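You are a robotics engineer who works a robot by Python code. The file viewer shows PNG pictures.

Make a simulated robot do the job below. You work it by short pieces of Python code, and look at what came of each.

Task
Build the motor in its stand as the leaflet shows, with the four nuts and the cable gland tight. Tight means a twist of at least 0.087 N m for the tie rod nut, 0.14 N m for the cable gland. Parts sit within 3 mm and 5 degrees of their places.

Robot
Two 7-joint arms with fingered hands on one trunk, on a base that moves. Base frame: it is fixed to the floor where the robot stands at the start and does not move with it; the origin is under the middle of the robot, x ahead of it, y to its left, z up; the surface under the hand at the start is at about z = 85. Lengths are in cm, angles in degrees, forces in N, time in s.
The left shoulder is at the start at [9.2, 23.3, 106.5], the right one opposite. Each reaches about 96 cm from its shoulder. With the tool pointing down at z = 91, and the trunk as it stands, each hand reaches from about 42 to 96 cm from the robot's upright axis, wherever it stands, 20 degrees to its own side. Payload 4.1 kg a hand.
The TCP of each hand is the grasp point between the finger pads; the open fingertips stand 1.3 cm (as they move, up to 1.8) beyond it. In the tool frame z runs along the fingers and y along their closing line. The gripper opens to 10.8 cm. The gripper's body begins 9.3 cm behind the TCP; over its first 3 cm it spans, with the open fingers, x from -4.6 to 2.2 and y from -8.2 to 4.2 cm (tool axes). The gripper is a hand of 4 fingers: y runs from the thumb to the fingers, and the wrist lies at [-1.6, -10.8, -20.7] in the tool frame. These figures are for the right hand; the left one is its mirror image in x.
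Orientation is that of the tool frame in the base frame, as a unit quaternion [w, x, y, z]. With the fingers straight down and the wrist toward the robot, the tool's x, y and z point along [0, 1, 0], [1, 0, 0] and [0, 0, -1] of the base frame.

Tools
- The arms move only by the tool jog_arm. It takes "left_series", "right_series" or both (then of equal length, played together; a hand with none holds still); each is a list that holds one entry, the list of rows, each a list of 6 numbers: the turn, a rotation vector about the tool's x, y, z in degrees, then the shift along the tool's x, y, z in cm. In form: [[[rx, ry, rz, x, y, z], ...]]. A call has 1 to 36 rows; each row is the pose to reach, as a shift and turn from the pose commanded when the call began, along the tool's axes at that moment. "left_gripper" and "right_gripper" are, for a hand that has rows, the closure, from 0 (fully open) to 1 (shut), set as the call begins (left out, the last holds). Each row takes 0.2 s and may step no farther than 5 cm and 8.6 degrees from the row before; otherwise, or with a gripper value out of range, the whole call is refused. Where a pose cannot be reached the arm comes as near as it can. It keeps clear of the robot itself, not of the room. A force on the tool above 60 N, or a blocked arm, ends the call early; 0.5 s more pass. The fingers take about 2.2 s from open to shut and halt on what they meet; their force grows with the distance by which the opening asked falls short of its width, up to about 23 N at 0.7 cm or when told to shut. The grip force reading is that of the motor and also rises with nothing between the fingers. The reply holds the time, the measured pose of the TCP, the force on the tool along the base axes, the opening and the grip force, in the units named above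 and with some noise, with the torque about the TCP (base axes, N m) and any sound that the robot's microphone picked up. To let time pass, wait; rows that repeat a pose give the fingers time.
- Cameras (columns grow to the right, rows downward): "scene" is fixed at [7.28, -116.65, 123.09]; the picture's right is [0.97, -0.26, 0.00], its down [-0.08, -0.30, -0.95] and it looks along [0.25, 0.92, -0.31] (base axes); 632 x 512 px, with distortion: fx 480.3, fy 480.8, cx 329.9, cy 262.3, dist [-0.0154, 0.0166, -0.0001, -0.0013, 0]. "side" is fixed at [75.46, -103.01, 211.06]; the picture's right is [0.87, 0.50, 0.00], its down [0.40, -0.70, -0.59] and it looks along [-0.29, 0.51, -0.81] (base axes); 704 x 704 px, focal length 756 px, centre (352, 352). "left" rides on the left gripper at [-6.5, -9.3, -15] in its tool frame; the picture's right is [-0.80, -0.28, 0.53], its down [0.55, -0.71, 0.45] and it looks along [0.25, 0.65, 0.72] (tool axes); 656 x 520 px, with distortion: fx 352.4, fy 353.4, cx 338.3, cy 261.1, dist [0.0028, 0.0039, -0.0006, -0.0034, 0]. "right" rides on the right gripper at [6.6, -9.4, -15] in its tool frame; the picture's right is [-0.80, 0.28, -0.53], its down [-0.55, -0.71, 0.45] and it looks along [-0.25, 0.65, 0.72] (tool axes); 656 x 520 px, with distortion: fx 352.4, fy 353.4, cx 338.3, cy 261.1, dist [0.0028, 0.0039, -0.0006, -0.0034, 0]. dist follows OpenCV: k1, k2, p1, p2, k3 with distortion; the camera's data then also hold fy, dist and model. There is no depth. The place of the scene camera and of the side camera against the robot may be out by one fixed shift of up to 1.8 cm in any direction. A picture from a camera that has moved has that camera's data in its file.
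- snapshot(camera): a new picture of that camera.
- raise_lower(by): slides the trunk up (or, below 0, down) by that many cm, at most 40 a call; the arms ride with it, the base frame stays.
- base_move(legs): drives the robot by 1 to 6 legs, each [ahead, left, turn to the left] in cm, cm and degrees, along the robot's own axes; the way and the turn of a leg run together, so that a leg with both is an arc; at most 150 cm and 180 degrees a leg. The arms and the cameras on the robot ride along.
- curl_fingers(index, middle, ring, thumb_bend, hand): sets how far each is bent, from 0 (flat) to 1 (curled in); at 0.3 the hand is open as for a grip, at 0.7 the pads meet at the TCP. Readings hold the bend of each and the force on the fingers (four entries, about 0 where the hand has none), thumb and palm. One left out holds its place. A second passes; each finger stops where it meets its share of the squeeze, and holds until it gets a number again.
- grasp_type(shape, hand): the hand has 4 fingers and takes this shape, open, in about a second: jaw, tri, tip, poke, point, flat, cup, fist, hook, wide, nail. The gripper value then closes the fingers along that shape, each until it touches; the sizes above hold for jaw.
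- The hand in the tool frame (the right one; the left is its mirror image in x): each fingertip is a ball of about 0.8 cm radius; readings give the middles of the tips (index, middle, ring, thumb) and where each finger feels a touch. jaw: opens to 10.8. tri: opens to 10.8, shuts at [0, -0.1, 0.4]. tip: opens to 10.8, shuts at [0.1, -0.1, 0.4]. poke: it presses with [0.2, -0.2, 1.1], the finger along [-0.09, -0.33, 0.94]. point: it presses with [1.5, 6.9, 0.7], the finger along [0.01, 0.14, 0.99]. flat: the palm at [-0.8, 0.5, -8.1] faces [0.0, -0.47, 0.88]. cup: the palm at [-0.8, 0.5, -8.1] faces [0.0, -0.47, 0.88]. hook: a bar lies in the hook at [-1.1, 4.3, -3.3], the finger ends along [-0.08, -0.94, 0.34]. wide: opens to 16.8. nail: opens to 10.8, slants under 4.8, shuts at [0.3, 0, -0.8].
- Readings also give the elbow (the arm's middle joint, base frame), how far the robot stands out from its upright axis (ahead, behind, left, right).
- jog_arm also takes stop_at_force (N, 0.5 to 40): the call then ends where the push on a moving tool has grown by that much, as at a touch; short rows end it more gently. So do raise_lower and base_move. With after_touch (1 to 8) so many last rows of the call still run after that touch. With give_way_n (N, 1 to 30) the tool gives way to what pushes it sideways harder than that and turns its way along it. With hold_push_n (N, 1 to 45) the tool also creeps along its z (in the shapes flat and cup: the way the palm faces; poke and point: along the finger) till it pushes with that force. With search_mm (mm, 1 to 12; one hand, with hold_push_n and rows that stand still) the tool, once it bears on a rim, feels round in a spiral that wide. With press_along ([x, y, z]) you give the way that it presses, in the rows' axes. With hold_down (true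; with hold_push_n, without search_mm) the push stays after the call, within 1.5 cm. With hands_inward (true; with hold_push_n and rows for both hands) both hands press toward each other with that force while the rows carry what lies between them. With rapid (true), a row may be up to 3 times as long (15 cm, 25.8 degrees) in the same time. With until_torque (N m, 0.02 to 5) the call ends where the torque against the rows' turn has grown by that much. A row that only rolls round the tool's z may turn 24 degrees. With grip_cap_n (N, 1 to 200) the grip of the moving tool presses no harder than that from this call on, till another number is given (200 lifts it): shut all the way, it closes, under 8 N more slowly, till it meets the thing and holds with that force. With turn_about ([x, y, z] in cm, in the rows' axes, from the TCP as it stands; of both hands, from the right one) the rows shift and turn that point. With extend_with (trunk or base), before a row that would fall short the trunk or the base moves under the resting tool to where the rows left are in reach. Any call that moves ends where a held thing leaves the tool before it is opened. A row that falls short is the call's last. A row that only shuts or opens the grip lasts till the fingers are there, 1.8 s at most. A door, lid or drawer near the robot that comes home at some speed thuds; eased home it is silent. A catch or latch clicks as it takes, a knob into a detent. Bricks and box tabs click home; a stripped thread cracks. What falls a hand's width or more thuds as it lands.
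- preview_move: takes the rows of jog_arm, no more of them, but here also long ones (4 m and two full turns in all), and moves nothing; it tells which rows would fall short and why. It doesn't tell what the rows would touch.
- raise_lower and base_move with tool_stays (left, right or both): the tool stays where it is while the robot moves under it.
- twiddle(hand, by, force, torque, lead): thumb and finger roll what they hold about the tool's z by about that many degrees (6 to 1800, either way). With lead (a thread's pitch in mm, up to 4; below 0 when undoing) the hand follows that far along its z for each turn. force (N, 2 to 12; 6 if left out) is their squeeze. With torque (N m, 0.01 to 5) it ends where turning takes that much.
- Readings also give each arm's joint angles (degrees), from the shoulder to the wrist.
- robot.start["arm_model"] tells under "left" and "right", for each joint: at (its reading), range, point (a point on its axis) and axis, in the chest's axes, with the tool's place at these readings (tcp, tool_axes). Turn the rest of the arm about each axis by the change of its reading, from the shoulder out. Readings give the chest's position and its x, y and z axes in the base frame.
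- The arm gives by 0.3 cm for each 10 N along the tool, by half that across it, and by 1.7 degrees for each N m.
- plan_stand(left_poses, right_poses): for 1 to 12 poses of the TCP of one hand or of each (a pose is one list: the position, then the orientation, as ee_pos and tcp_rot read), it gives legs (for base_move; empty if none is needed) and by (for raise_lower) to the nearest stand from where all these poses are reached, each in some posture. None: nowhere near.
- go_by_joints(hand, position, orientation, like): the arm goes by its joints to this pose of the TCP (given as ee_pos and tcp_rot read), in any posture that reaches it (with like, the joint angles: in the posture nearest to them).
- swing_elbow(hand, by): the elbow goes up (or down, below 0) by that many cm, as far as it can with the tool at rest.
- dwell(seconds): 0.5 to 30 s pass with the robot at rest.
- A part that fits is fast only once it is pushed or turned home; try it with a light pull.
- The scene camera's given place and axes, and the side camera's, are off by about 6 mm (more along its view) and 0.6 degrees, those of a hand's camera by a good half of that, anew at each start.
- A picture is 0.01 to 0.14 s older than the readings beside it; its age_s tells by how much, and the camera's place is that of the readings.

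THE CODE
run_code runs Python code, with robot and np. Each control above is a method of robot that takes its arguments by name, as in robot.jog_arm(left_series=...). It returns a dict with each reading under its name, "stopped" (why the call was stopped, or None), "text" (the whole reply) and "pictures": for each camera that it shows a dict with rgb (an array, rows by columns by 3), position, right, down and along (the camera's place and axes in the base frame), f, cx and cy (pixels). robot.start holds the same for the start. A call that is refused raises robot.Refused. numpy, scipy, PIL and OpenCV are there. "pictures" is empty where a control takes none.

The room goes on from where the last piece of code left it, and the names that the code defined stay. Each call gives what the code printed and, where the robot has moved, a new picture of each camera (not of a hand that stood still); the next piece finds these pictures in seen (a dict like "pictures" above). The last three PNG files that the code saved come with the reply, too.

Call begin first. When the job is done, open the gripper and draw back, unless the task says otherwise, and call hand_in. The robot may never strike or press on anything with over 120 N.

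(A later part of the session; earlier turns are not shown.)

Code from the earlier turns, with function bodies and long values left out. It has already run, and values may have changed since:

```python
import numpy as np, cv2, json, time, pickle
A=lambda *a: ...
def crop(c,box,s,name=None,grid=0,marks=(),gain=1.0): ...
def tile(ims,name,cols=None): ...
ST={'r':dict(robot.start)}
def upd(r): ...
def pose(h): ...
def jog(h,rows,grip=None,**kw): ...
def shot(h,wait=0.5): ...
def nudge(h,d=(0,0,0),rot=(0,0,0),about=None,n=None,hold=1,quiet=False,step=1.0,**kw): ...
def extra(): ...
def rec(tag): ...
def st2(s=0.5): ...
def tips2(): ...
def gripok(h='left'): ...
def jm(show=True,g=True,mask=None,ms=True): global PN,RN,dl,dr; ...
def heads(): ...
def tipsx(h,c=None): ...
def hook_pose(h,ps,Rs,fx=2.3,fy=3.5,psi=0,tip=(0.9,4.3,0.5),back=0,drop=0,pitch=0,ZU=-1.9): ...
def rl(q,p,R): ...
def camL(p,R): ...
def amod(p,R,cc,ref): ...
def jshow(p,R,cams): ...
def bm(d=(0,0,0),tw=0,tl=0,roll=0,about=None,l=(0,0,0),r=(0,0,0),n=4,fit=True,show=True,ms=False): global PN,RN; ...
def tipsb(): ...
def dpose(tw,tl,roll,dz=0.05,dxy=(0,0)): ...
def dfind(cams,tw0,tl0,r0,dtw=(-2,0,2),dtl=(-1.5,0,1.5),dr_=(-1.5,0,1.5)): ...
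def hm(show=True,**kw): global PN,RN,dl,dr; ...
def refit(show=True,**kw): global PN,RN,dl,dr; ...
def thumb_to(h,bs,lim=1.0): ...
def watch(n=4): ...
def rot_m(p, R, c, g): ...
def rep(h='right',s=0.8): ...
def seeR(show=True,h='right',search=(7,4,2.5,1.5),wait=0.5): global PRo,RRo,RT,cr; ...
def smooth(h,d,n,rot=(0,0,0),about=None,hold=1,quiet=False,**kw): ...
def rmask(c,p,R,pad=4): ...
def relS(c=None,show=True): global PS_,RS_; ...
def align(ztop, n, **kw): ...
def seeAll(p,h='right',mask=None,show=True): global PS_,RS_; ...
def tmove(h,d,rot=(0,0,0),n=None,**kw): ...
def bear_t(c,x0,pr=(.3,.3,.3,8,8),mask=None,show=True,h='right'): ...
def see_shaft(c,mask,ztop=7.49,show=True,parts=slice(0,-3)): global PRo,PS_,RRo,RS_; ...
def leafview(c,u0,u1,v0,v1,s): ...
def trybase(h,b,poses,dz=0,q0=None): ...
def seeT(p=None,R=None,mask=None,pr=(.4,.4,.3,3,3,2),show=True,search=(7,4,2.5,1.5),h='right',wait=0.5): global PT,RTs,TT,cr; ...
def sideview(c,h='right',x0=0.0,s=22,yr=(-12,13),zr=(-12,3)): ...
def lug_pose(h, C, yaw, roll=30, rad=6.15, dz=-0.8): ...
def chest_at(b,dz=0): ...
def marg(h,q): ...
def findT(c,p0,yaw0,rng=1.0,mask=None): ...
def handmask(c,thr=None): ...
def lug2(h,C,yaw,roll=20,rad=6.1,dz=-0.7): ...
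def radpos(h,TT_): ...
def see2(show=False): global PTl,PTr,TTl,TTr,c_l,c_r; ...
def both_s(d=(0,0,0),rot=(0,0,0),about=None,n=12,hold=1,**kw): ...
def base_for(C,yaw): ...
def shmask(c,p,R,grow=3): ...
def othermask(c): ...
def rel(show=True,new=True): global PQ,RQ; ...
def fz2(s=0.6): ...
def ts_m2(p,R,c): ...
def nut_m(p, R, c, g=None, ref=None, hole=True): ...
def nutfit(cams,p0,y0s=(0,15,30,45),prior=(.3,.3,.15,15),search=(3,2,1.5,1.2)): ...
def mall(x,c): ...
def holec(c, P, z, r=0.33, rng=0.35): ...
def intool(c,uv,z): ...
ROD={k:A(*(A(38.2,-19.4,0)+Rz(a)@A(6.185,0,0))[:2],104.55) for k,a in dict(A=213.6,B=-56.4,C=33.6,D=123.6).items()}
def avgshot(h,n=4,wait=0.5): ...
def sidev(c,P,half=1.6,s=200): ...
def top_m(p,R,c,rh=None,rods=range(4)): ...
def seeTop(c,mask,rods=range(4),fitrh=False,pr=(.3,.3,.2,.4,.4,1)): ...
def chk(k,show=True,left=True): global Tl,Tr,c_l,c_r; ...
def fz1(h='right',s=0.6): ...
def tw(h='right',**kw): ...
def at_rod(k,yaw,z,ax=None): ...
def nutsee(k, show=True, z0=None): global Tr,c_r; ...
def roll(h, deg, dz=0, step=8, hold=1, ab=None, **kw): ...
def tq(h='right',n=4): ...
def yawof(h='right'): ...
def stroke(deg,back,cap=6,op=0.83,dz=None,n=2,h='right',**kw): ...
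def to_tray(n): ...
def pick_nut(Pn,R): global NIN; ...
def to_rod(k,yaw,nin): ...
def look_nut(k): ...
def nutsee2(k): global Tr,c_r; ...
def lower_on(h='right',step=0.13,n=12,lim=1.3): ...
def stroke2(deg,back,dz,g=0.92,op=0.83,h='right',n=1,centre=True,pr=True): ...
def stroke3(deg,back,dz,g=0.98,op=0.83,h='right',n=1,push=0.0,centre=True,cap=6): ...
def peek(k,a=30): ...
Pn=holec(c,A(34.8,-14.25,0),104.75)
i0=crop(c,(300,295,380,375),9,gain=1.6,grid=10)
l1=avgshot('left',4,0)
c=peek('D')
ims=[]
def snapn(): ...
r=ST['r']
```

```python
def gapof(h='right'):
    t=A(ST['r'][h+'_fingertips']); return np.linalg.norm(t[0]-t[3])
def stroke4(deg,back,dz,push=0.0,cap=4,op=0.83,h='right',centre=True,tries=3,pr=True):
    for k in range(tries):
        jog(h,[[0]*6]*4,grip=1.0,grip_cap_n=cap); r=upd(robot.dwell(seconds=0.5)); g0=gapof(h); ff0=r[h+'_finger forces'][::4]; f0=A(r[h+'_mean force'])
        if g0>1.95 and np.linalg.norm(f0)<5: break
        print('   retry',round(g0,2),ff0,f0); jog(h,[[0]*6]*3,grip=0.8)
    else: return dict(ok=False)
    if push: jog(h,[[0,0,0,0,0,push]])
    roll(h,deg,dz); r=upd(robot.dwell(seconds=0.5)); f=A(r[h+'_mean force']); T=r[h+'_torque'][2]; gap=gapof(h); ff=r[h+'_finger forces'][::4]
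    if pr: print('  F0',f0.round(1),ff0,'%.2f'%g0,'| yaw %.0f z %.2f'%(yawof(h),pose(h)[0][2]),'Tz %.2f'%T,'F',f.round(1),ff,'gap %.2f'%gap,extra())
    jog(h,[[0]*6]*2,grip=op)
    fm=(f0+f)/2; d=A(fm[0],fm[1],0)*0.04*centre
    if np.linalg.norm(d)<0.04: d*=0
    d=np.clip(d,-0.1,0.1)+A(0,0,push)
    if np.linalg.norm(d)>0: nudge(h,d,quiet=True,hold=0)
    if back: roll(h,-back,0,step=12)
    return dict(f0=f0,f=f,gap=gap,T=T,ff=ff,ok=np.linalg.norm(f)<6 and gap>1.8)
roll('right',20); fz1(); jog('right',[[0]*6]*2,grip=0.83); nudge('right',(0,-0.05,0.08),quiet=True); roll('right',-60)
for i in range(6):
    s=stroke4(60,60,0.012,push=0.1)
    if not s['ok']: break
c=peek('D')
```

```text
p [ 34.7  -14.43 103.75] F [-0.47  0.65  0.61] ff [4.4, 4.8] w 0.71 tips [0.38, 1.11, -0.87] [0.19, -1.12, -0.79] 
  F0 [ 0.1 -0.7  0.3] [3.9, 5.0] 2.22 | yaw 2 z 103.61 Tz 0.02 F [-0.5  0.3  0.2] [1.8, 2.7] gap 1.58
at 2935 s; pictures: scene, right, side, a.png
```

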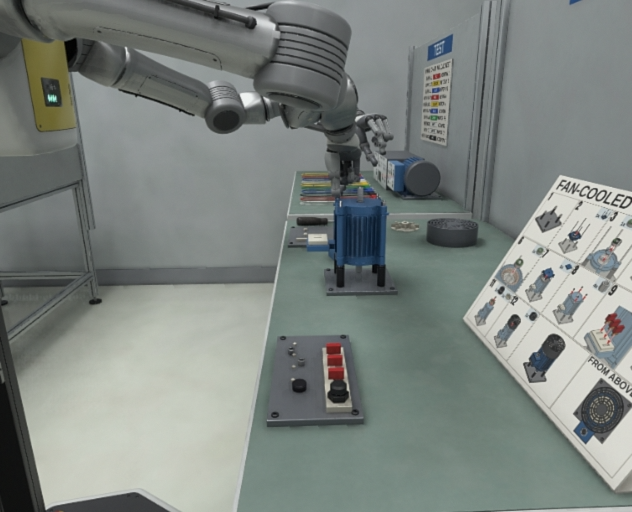

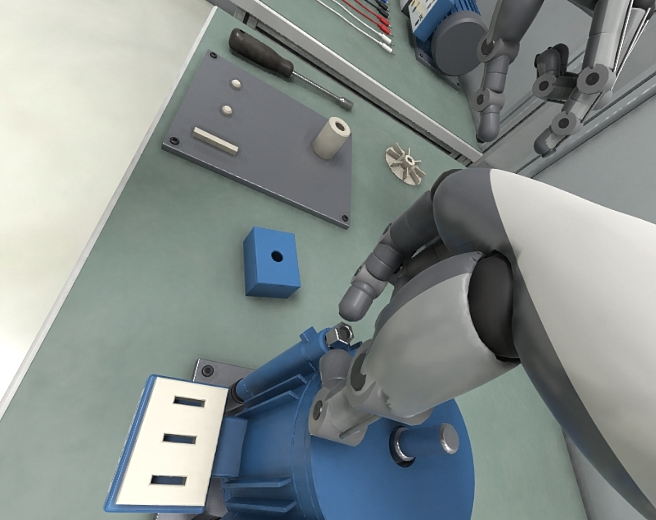

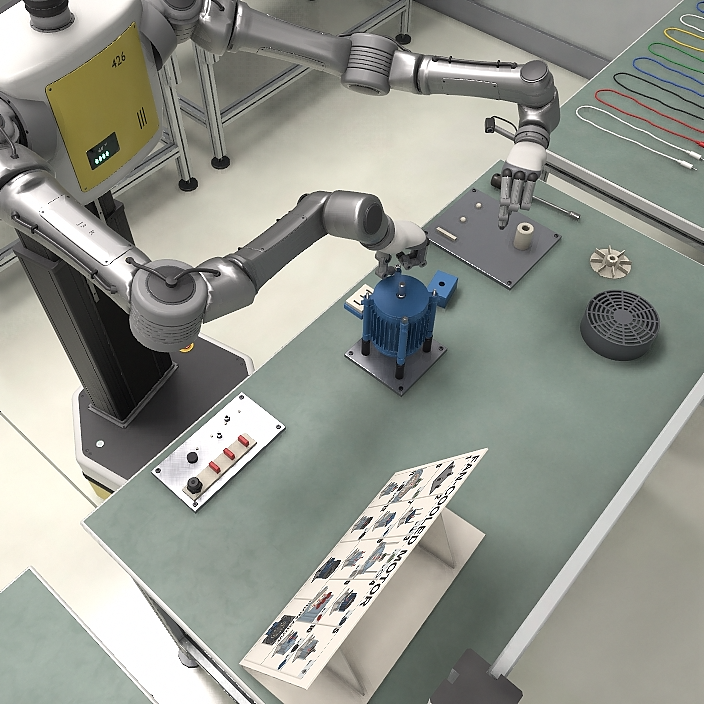

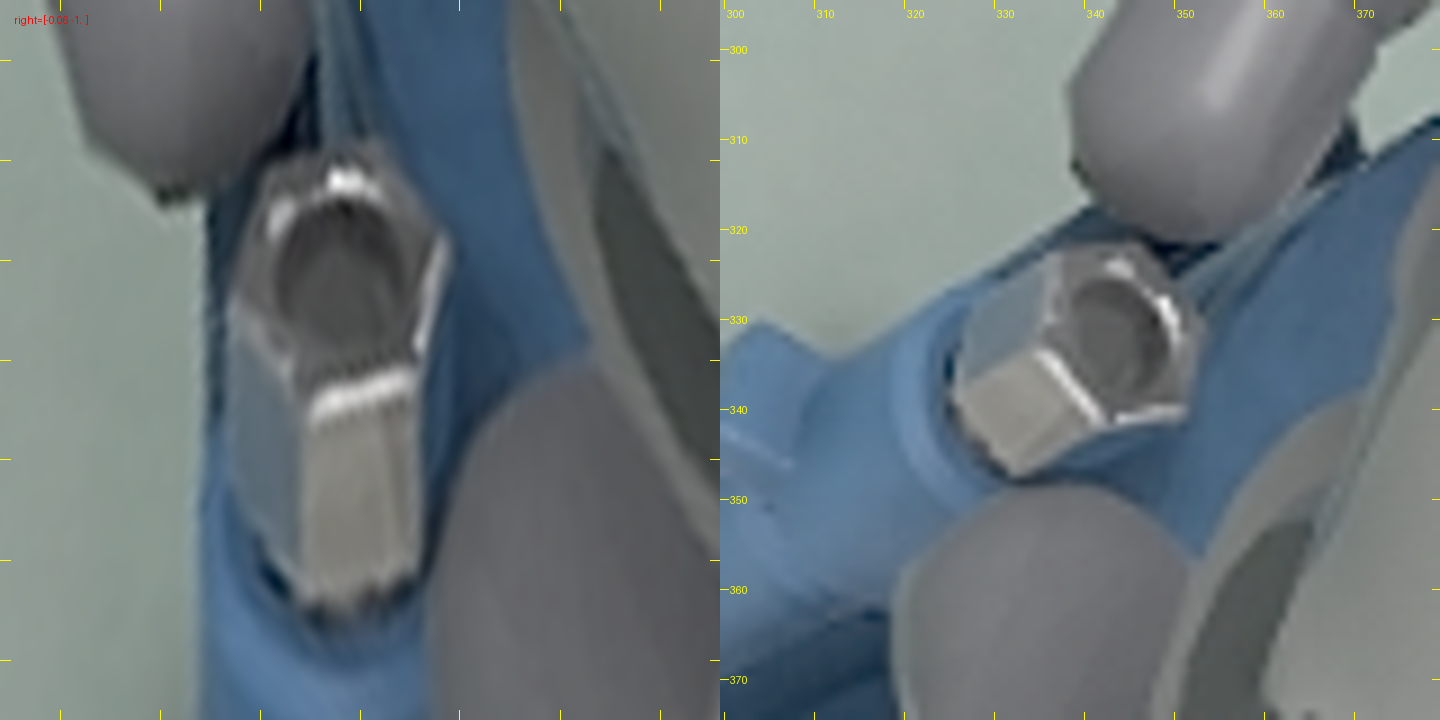

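```python
def stroke5(deg,back,dz,push=0.0,g=0.955,op=0.83,h='right',centre=True,pr=True):
    jog(h,[[0]*6]*3,grip=g,grip_cap_n=8); r=upd(robot.dwell(seconds=0.5)); g0=gapof(h); ff0=r[h+'_finger forces'][::4]; f0=A(r[h+'_mean force'])
    if np.linalg.norm(f0)>6: jog(h,[[0]*6]*2,grip=op); print('  closing force',f0); return dict(ok=False)
    if push: jog(h,[[0,0,0,0,0,push]])
    roll(h,deg,dz); r=upd(robot.dwell(seconds=0.5)); f=A(r[h+'_mean force']); T=r[h+'_torque'][2]; gap=gapof(h); ff=r[h+'_finger forces'][::4]
    if pr: print('  F0',f0.round(1),ff0,'%.2f'%g0,'| yaw %.0f z %.2f'%(yawof(h),pose(h)[0][2]),'Tz %.2f'%T,'F',f.round(1),ff,'gap %.2f'%gap,extra())
    jog(h,[[0]*6]*2,grip=op)
    fm=(f0+f)/2; d=A(fm[0],fm[1],0)*0.05*centre
    if np.linalg.norm(d)<0.04: d*=0
    d=np.clip(d,-0.1,0.1)+A(0,0,push)
    if np.linalg.norm(d)>0: nudge(h,d,quiet=True,hold=0)
    if back: roll(h,-back,0,step=12)
    return dict(f0=f0,f=f,gap=gap,T=T,ff=ff,ok=np.linalg.norm(f)<6)
tmove('right',(0.05,0.05,0.08),quiet=True); roll('right',-8); s=stroke5(68,60,0.015)
for i in range(8):
    s=stroke5(60,60,0.015)
    if not s['ok']: break
c=peek('D')
```

```text
F0 [-0.2  0.1  0.9] [0.0, 0.1] 2.11 | yaw 2 z 103.46 Tz 0.02 F [0.4 0.  0.8] [0.1, 0.2] gap 2.11 
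  F0 [-1.2 -0.2 -0.3] [0.3, 0.6] 1.87 | yaw 2 z 103.54 Tz -0.02 F [ 0.5 -0.1  1.2] [0.4, 0.0] gap 2.00 
  F0 [-0.2  0.5  0.7] [0.4, 0.4] 1.82 | yaw 2 z 103.60 Tz 0.01 F [0.7 0.2 1.1] [0.6, 0.2] gap 2.00 
  F0 [-0.2 -0.3  1. ] [0.3, 0.9] 1.90 | yaw 2 z 103.54 Tz 0.03 F [0.7 0.2 1. ] [0.2, 0.0] gap 2.22 
  F0 [-0.3 -0.3  0.7] [0.1, 0.9] 1.93 | yaw 2 z 103.55 Tz 0.00 F [0.  0.1 1. ] [0.0, 0.1] gap 1.90 
  F0 [-0.3 -0.5  2. ] [0.6, 1.0] 1.72 | yaw 2 z 103.53 Tz 0.01 F [0.5 0.5 0.6] [0.0, 0.0] gap 2.15 
  F0 [ 0.1 -0.4  2.6] [1.3, 1.4] 1.88 | yaw 2 z 103.59 Tz 0.01 F [0.4 0.3 0.3] [0.1, 0.1] gap 2.14 
  F0 [-0.3  0.7  1.4] [0.9, 0.8] 1.88 | yaw 2 z 103.51 Tz -0.06 F [1.4 0.7 1.3] [0.1, 0.1] gap 1.97 
  closing force [ 1.48 -1.04  7.97]
at 3006 s; pictures: scene, side, a.png
```

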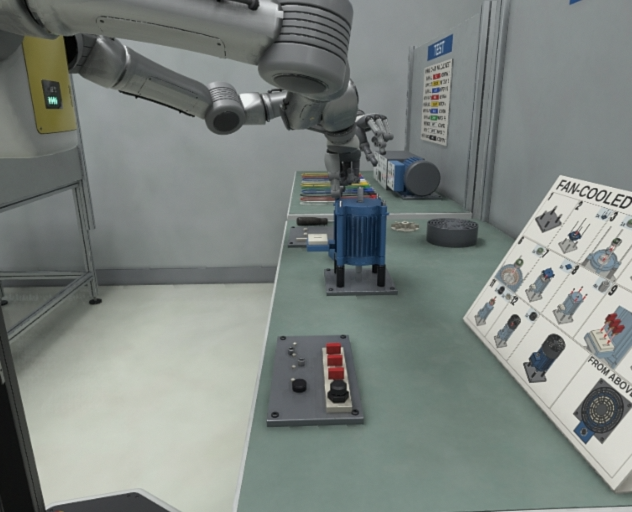

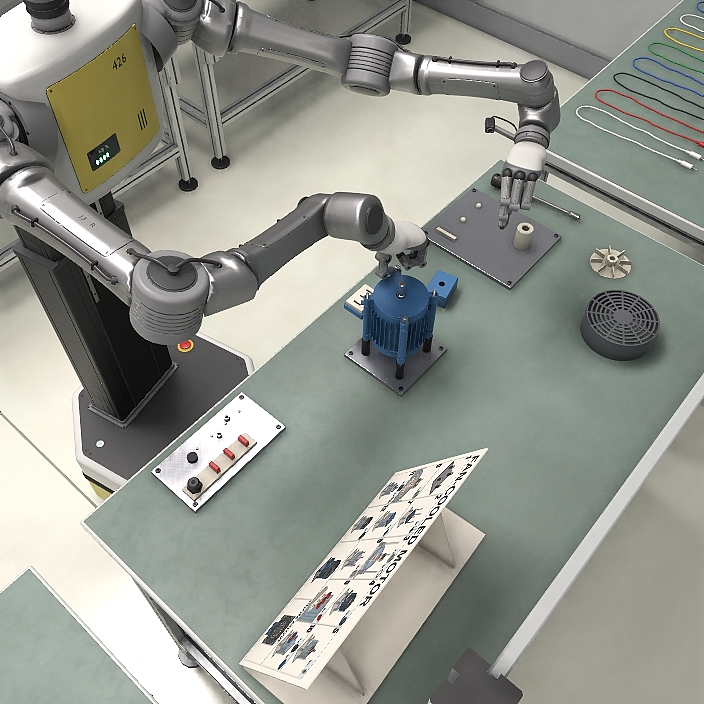

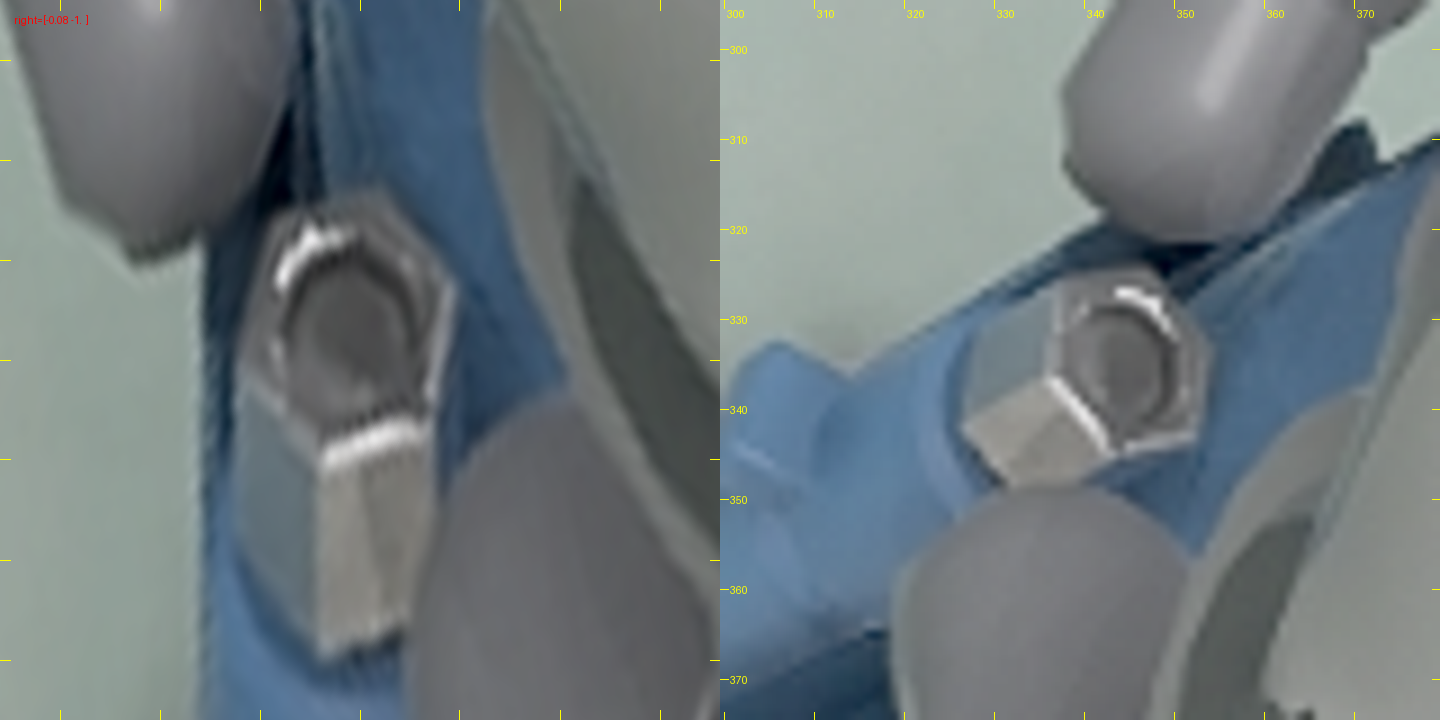

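```python
nudge('left',(-4,-3,-3),step=2,quiet=True)
ims=[];ims2=[]
def snap2(k='D'):
    c=shot('right',0); ims.append(crop(c,(300,295,380,375),7,gain=1.6)); l=avgshot('left',3,0); ims2.append(sidev(l,ROD[k],2.8,100))
    r=ST['r']; print(c['tp'].round(2),r['right_fingertips'][0],r['right_fingertips'][3],r['right_finger forces'],r['right_mean force'],r.get('right_touch'))
roll('right',45); upd(robot.dwell(seconds=0.5)); snap2()
jog('right',[[0]*6]*3,grip=0.955,grip_cap_n=8); upd(robot.dwell(seconds=0.5)); snap2()
roll('right',15); upd(robot.dwell(seconds=0.5)); snap2()
tile(ims+ims2,'a.png',cols=3)
```

```text
[ 34.87 -14.25 103.67] [0.22, 1.7, -0.77] [0.06, -1.87, -0.85] [0.1, 0.0, 0.1, 0.0, 0.0, 0.0] [0.16, 0.28, -0.14] [[0.15, 0.38, -0.24], None, None, [0.01, -0.63, -0.26]]
[ 34.77 -14.38 103.77] [0.32, 0.93, -0.92] [0.23, -0.9, -0.93] [0.0, 0.0, 0.0, 0.1, 0.0, 0.0] [-1.15, -0.58, 3.51] [[0.0, 0.45, -0.22], None, None, [-0.11, -0.46, -0.33]]
[ 34.73 -14.37 103.58] [0.35, 0.98, -0.72] [0.15, -1.0, -0.89] [0.2, 0.0, 0.1, 0.1, 0.1, 0.0] [0.07, 0.06, 0.73] [[-0.03, 0.6, -0.06], None, None, None]
at 3013 s; pictures: scene, right, left, side, a.png
```

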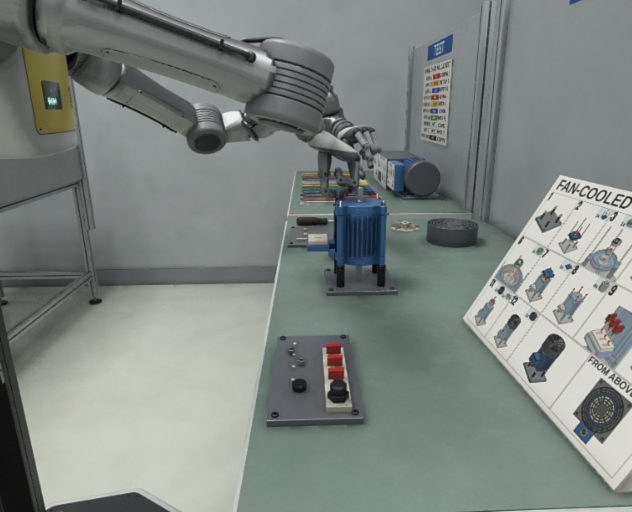

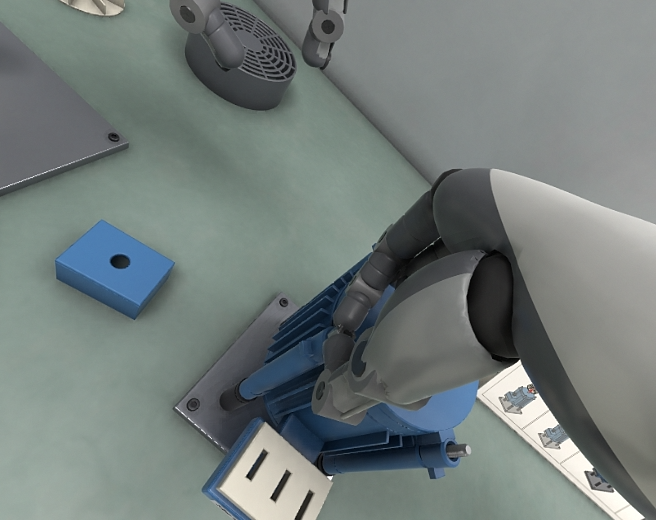

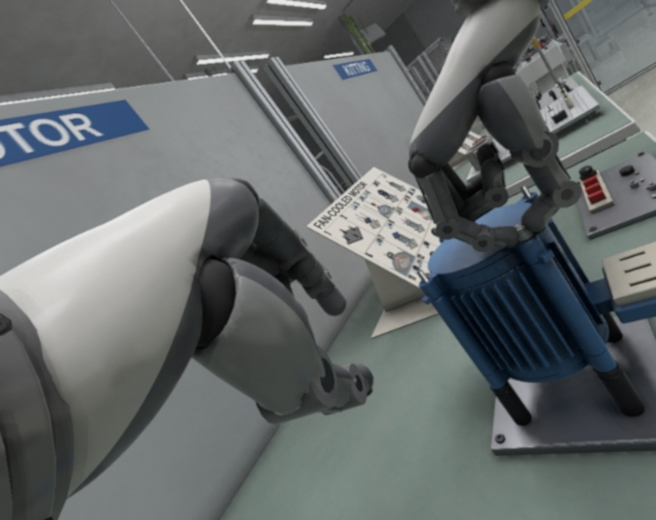

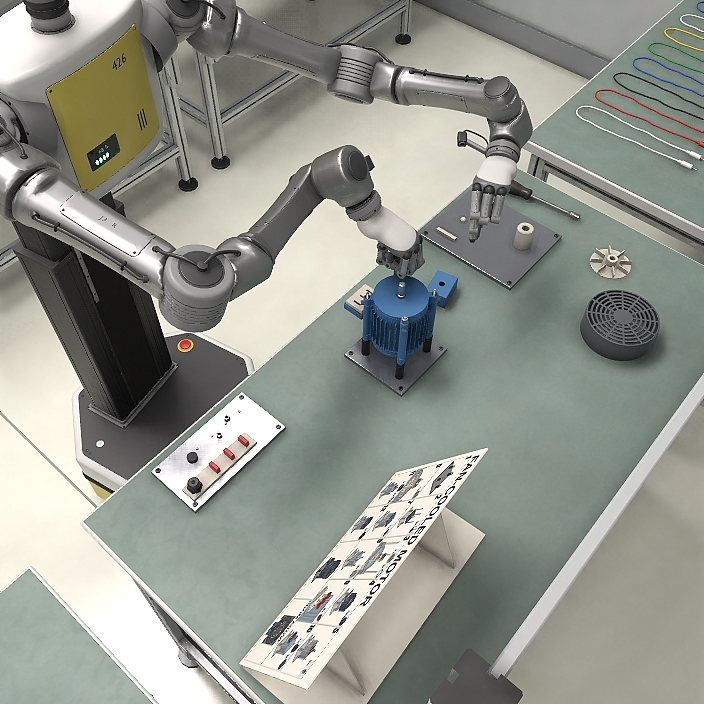

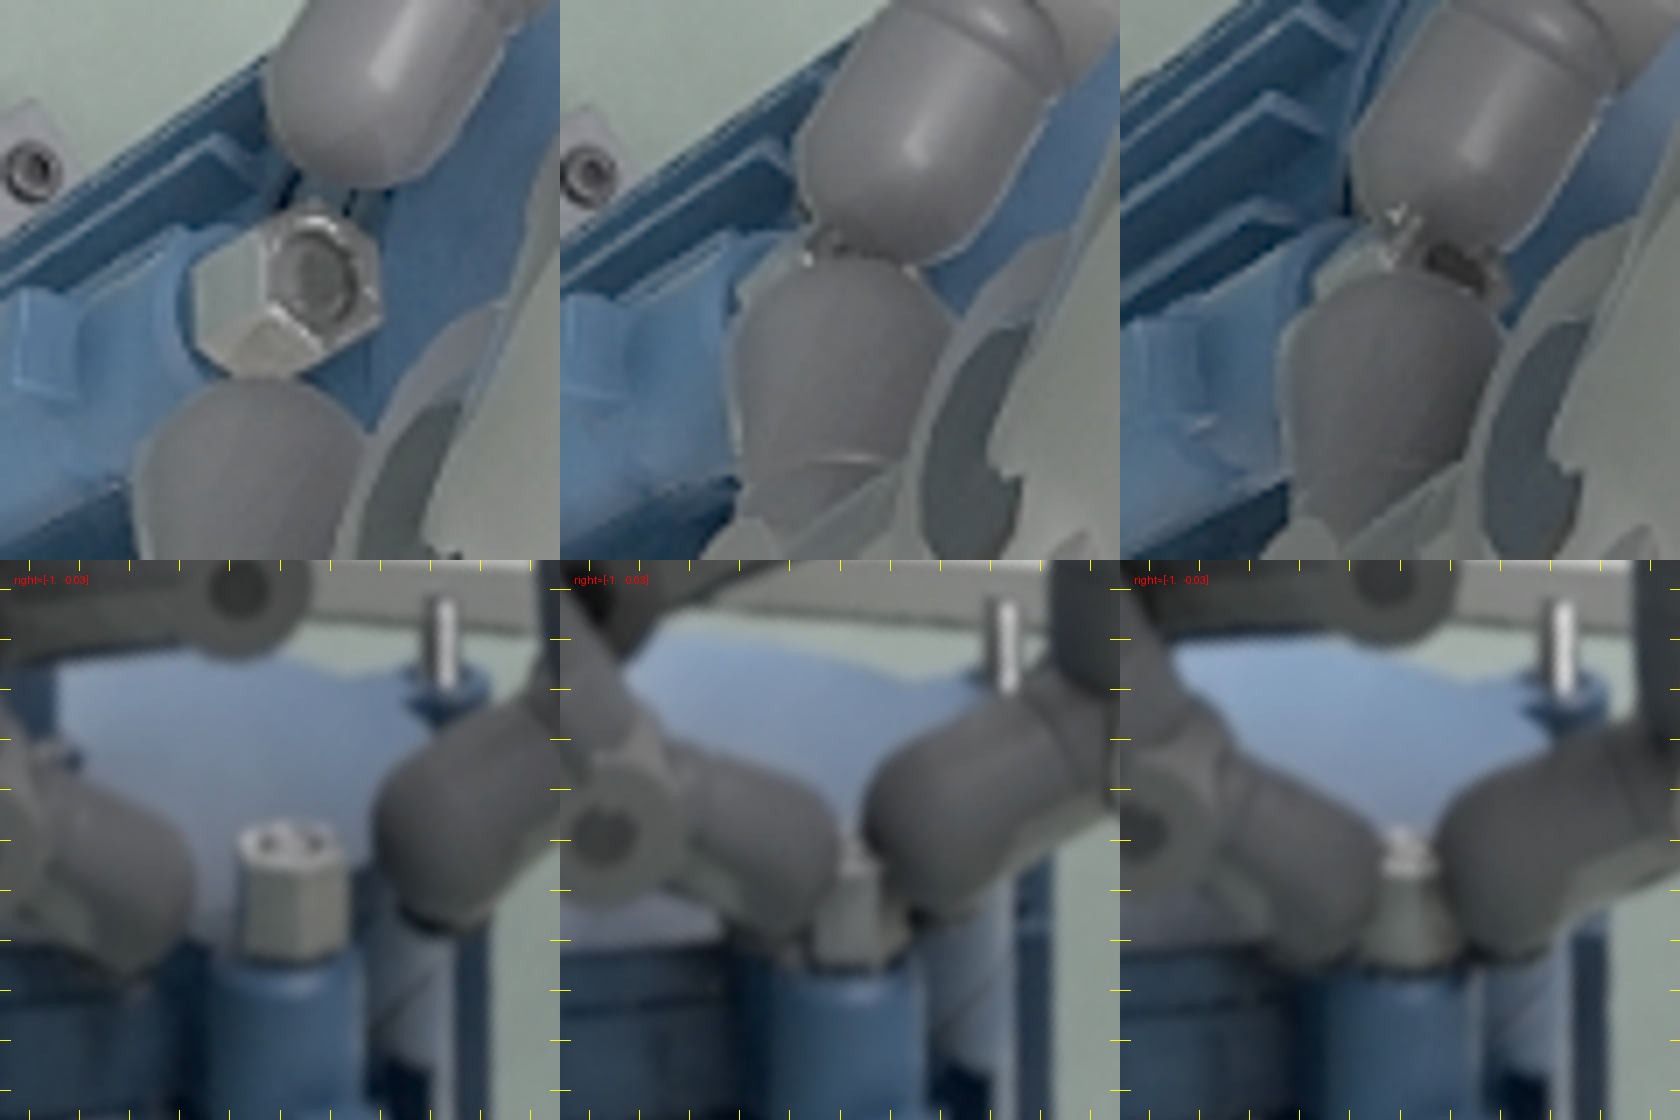

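```python
jog('right',[[0]*6]*2,grip=0.83); roll('right',-60); 
def sidepeek(k):
    l=avgshot('left',4,0.5); return sidev(l,ROD[k]-A(0,0,0.5),1.5,150)
ims=[sidepeek('D')]
for j in range(2):
    for i in range(6):
        s=stroke5(60,60,0.0,g=0.975)
        if not s['ok']: break
    ims.append(sidepeek('D'))
    if not s['ok']: break
c=peek('D'); tile(ims,'b.png')
```

```text
F0 [-0.4 -0.6  1.6] [0.0, 0.1] 1.91 | yaw 2 z 103.53 Tz 0.00 F [0.3 0.3 1.2] [1.9, 2.3] gap 1.95 
  F0 [-0.3  0.6  0.9] [1.8, 2.3] 1.63 | yaw 2 z 103.55 Tz 0.03 F [0.8 0.3 1.1] [0.7, 0.5] gap 1.89 
  F0 [0.2 0.2 1.1] [0.7, 1.1] 1.88 | yaw 2 z 103.59 Tz -0.02 F [0.3 0.2 1.2] [0.5, 0.4] gap 2.02 
  closing force [ 0.93 -2.23  8.57]
at 3049 s; pictures: scene, right, side, a.png, b.png
```

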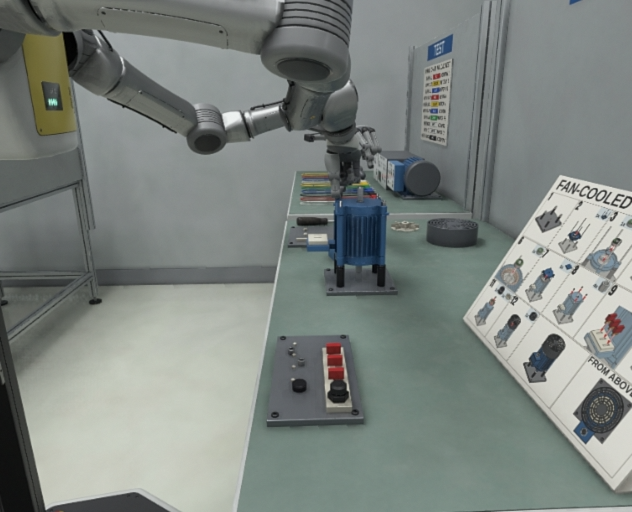

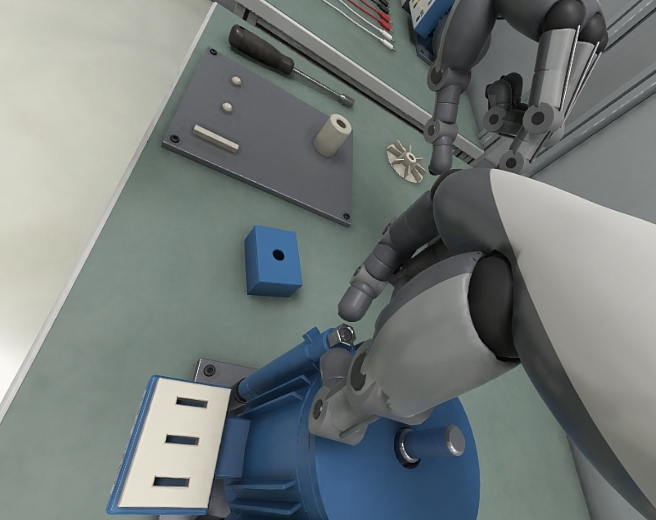

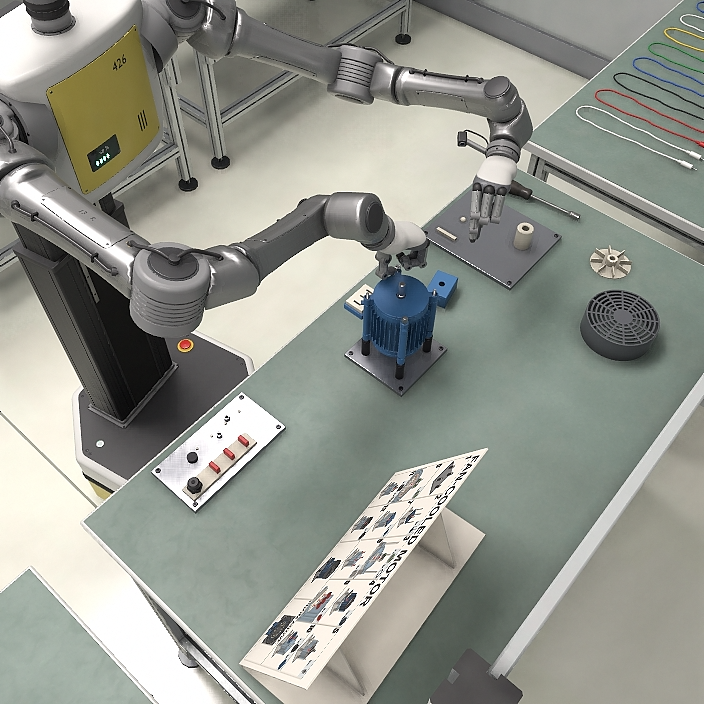

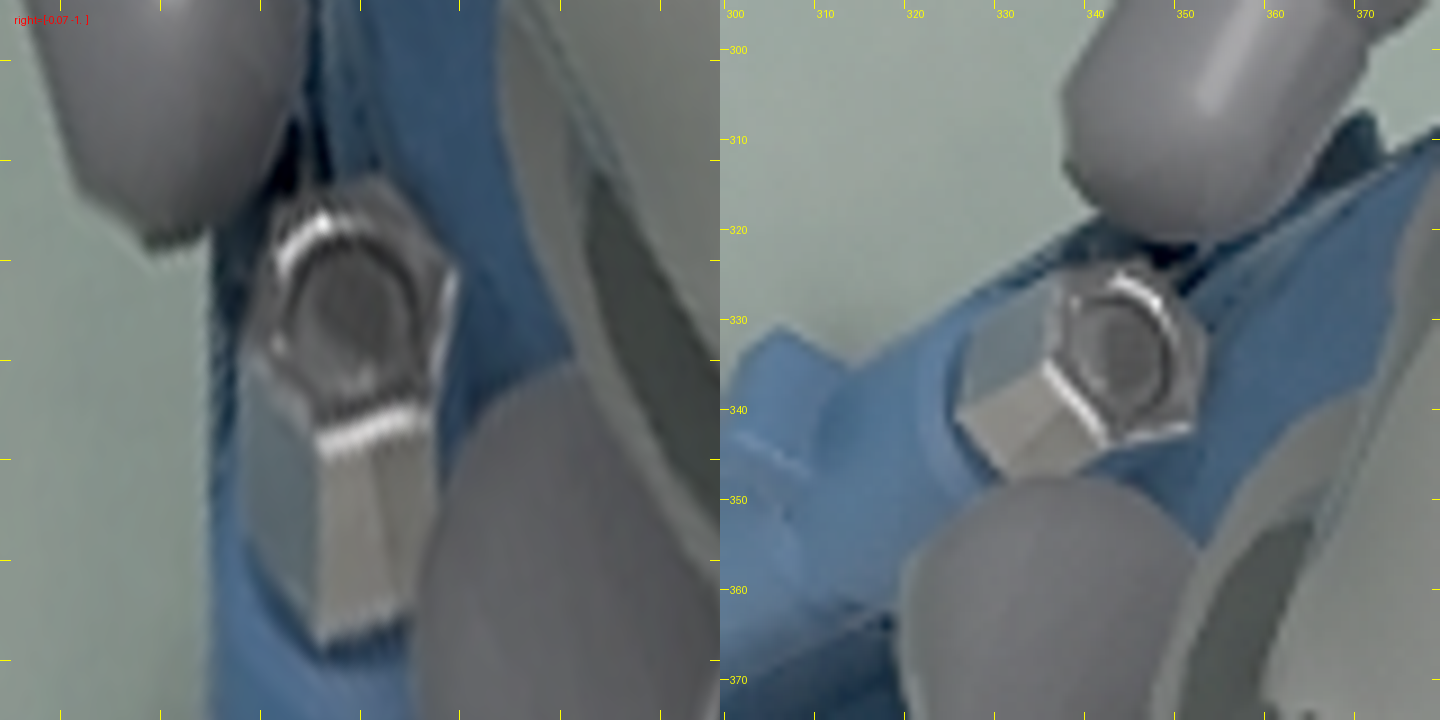

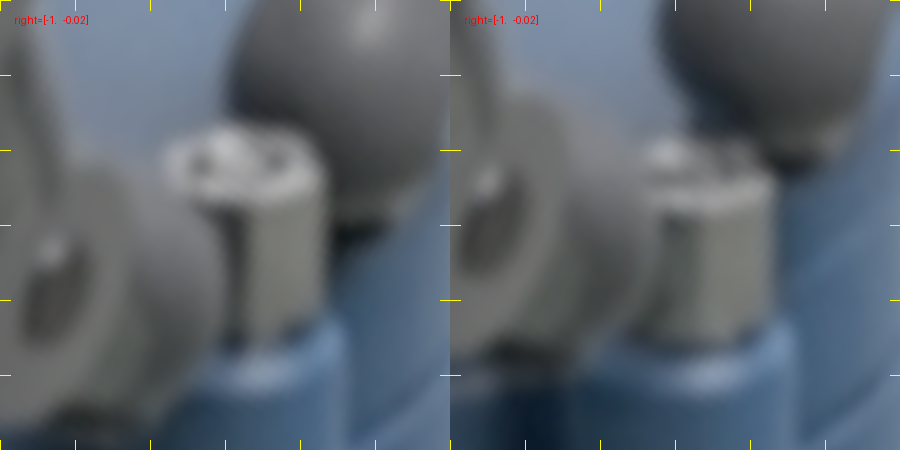

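```python
print(pose('right')[0])
ims=[]
bad=0
for j in range(2):
    for i in range(6):
        s=stroke5(60,60,0.0,g=0.975)
        if not s['ok']:
            bad+=1; nudge('right',(0,0,0.05),quiet=True)
        if bad>3: break
    ims.append(sidepeek('D'))
    if bad>3: break
c=peek('D'); tile(ims,'b.png')
```

```text
[ 34.99 -14.16 103.47]
  F0 [-0.   0.2  3. ] [5.1, 4.9] 1.74 | yaw 2 z 103.51 Tz -0.01 F [0.3 1.2 0.7] [0.9, 0.9] gap 1.86 
  closing force [ 1.84 -1.17  8.75]
  F0 [-0.4 -0.3  2.3] [2.0, 2.2] 1.94 | yaw 2 z 103.70 Tz 0.01 F [ 0.1 -0.3  2.7] [2.6, 1.6] gap 1.87 
  F0 [1.  0.5 4.1] [3.7, 2.7] 1.84 | yaw 2 z 103.70 Tz -0.01 F [1.2 0.1 2. ] [1.5, 0.5] gap 2.07 
  F0 [ 0.1 -1.2  3.5] [4.7, 5.6] 1.77 | yaw 2 z 103.56 Tz 0.01 F [ 0.2 -0.1  1.4] [0.7, 0.8] gap 2.02 
  closing force [ 0.01 -2.79  9.03]
  F0 [ 0.8 -1.6  5.6] [5.5, 5.9] 1.62 | yaw 2 z 103.96 Tz -0.02 F [-0.8  2.4  5.7] [5.3, 4.5] gap 1.71 
  F0 [ 1.3 -0.7  5.2] [1.7, 3.8] 1.74 | yaw 2 z 103.71 Tz 0.00 F [ 0.8 -0.5  3.4] [3.4, 2.9] gap 1.80 
  closing force [ 2.13 -0.72  5.92]
at 3117 s; pictures: scene, side, a.png, b.png
```

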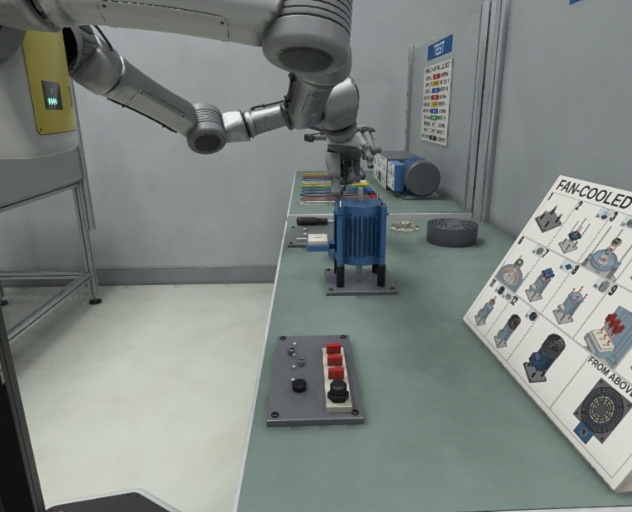

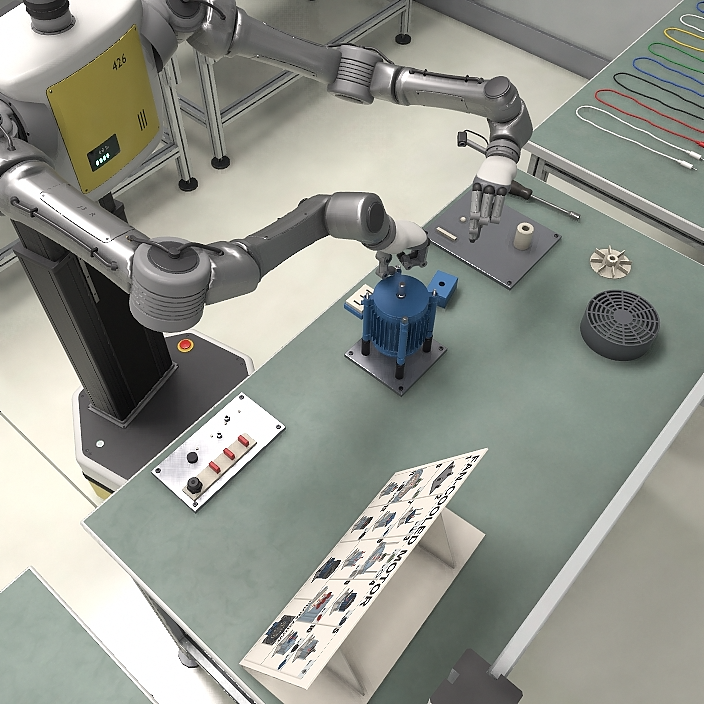

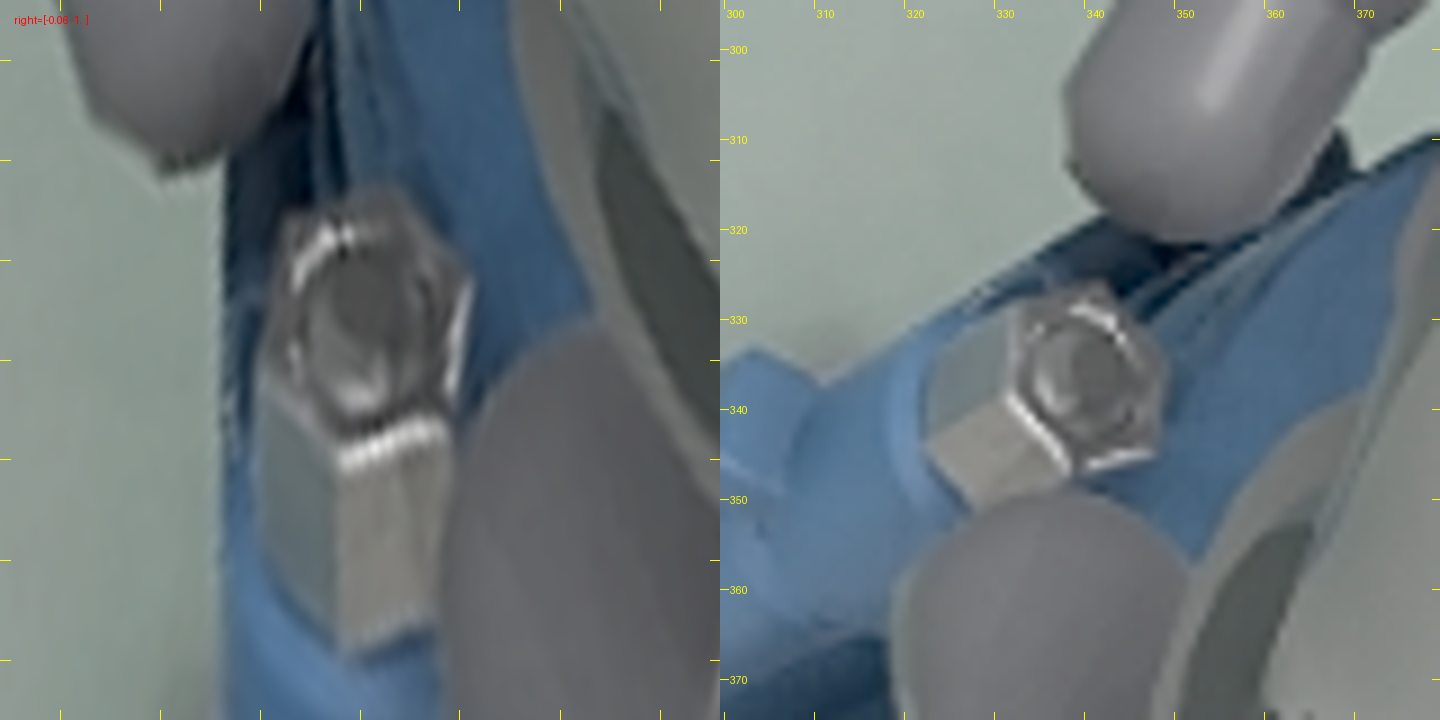

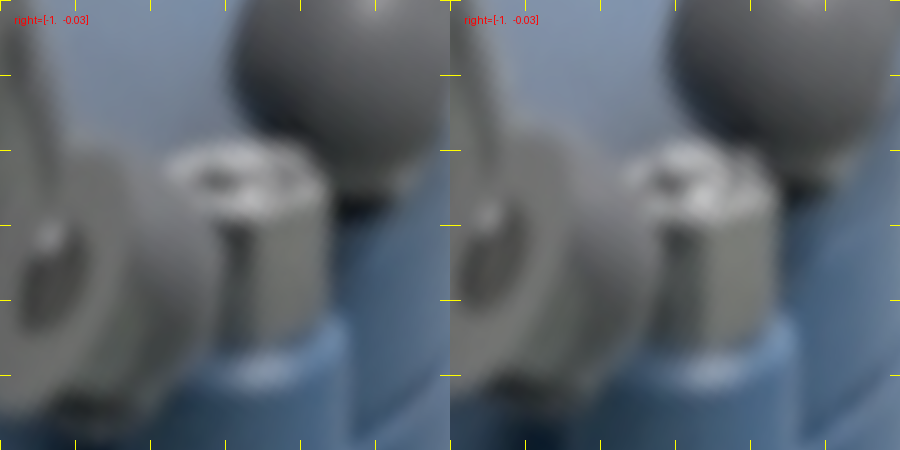

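```python
c=avgshot('right',2); Pn=holec(c,A(34.8,-14.25,0),104.35,r=0.3); print(c['tp'])
z=np.mean([pose('right')[0][2],c['tp'][2]]); nudge('right',(0,0,103.33-z),quiet=True)
ims=[]; bad=0
for j in range(2):
    for i in range(4):
        s=stroke5(60,60,0.0,g=0.955)
        if not s['ok']: bad+=1
        if bad>1: break
    ims.append(sidepeek('D'))
    if bad>1: break
c=peek('D'); tile(ims,'b.png')
```

```text
[ 34.98 -14.26 103.71]
  closing force [ 3.94 -2.05 10.99]
  F0 [-0.5 -1.2  0.9] [0.0, 1.8] 2.00 | yaw 2 z 103.45 Tz -0.07 F [ 0.  -0.   1.7] [0.4, 0.3] gap 2.15 
  closing force [ 0.43 -1.81 10.11]
at 3138 s; pictures: scene, right, side, a.png, b.png
```

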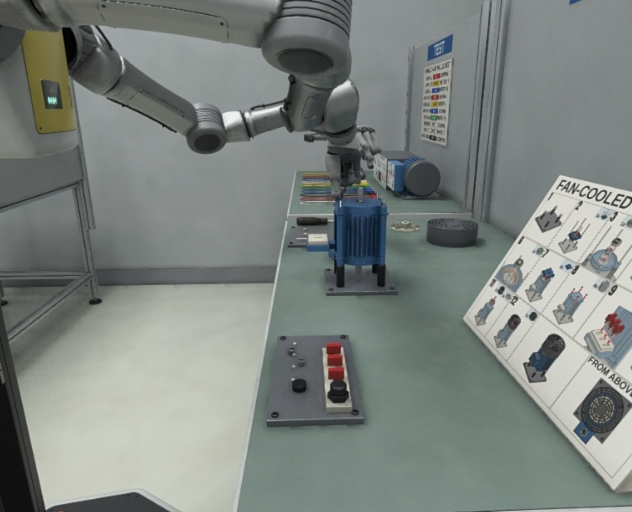

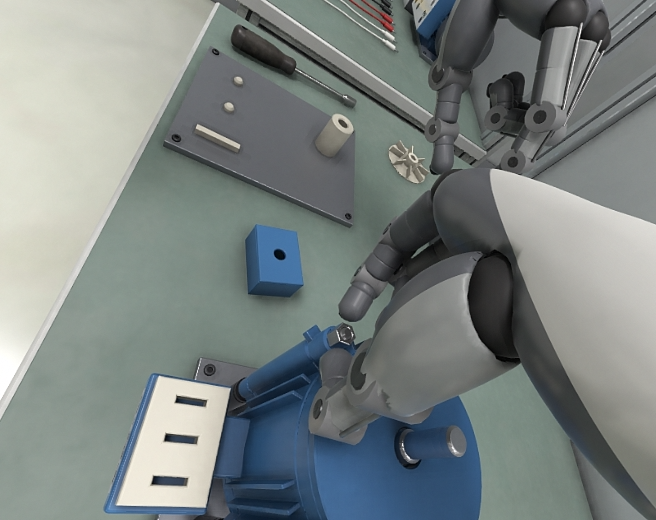

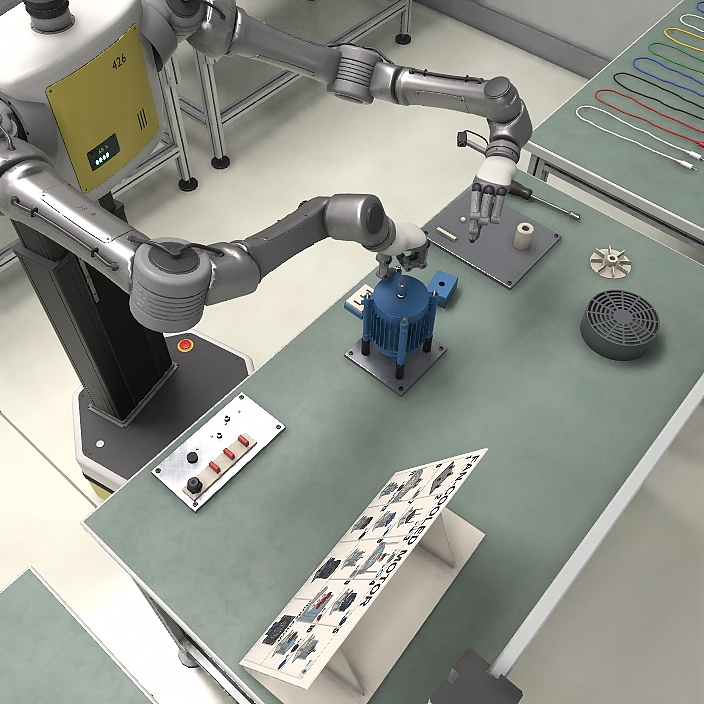

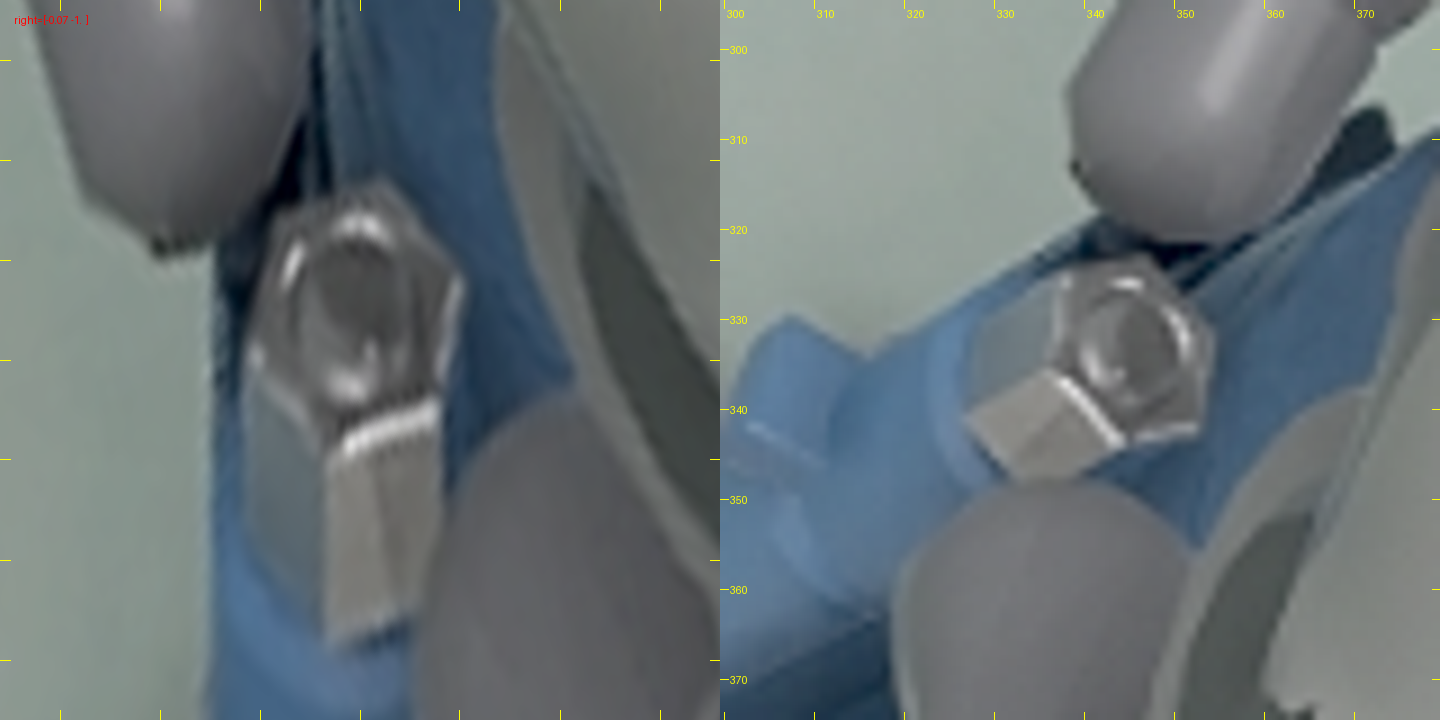

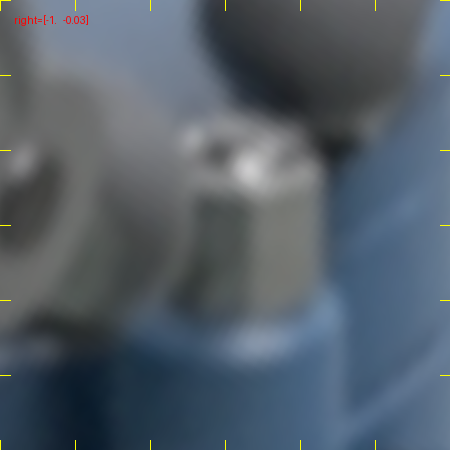

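```python
DONE='BD'
nudge('right',(0,0,4),quiet=True); nudge('left',(0,12,6),step=2,quiet=True)
Pn,R=to_tray(3)
```

```text
[r] t=3148 p=[ 18.26 -50.11  89.2 ] yaw=26.9 tilt=0.2 F=[0.2 0.5 0.3] T=[-0.01  0.03  0.01] w=2.15 g=0.0 ff=[0.0, 0.1, 0.0, 0.0, 0.1, 0.1]  
nut [ 17.76 -49.72  87.  ] [39.1, 69.3, -90.7, 127.4, -0.3, -45.4, 79.7]
at 3149 s; pictures: scene, right, left, side, a.png
```

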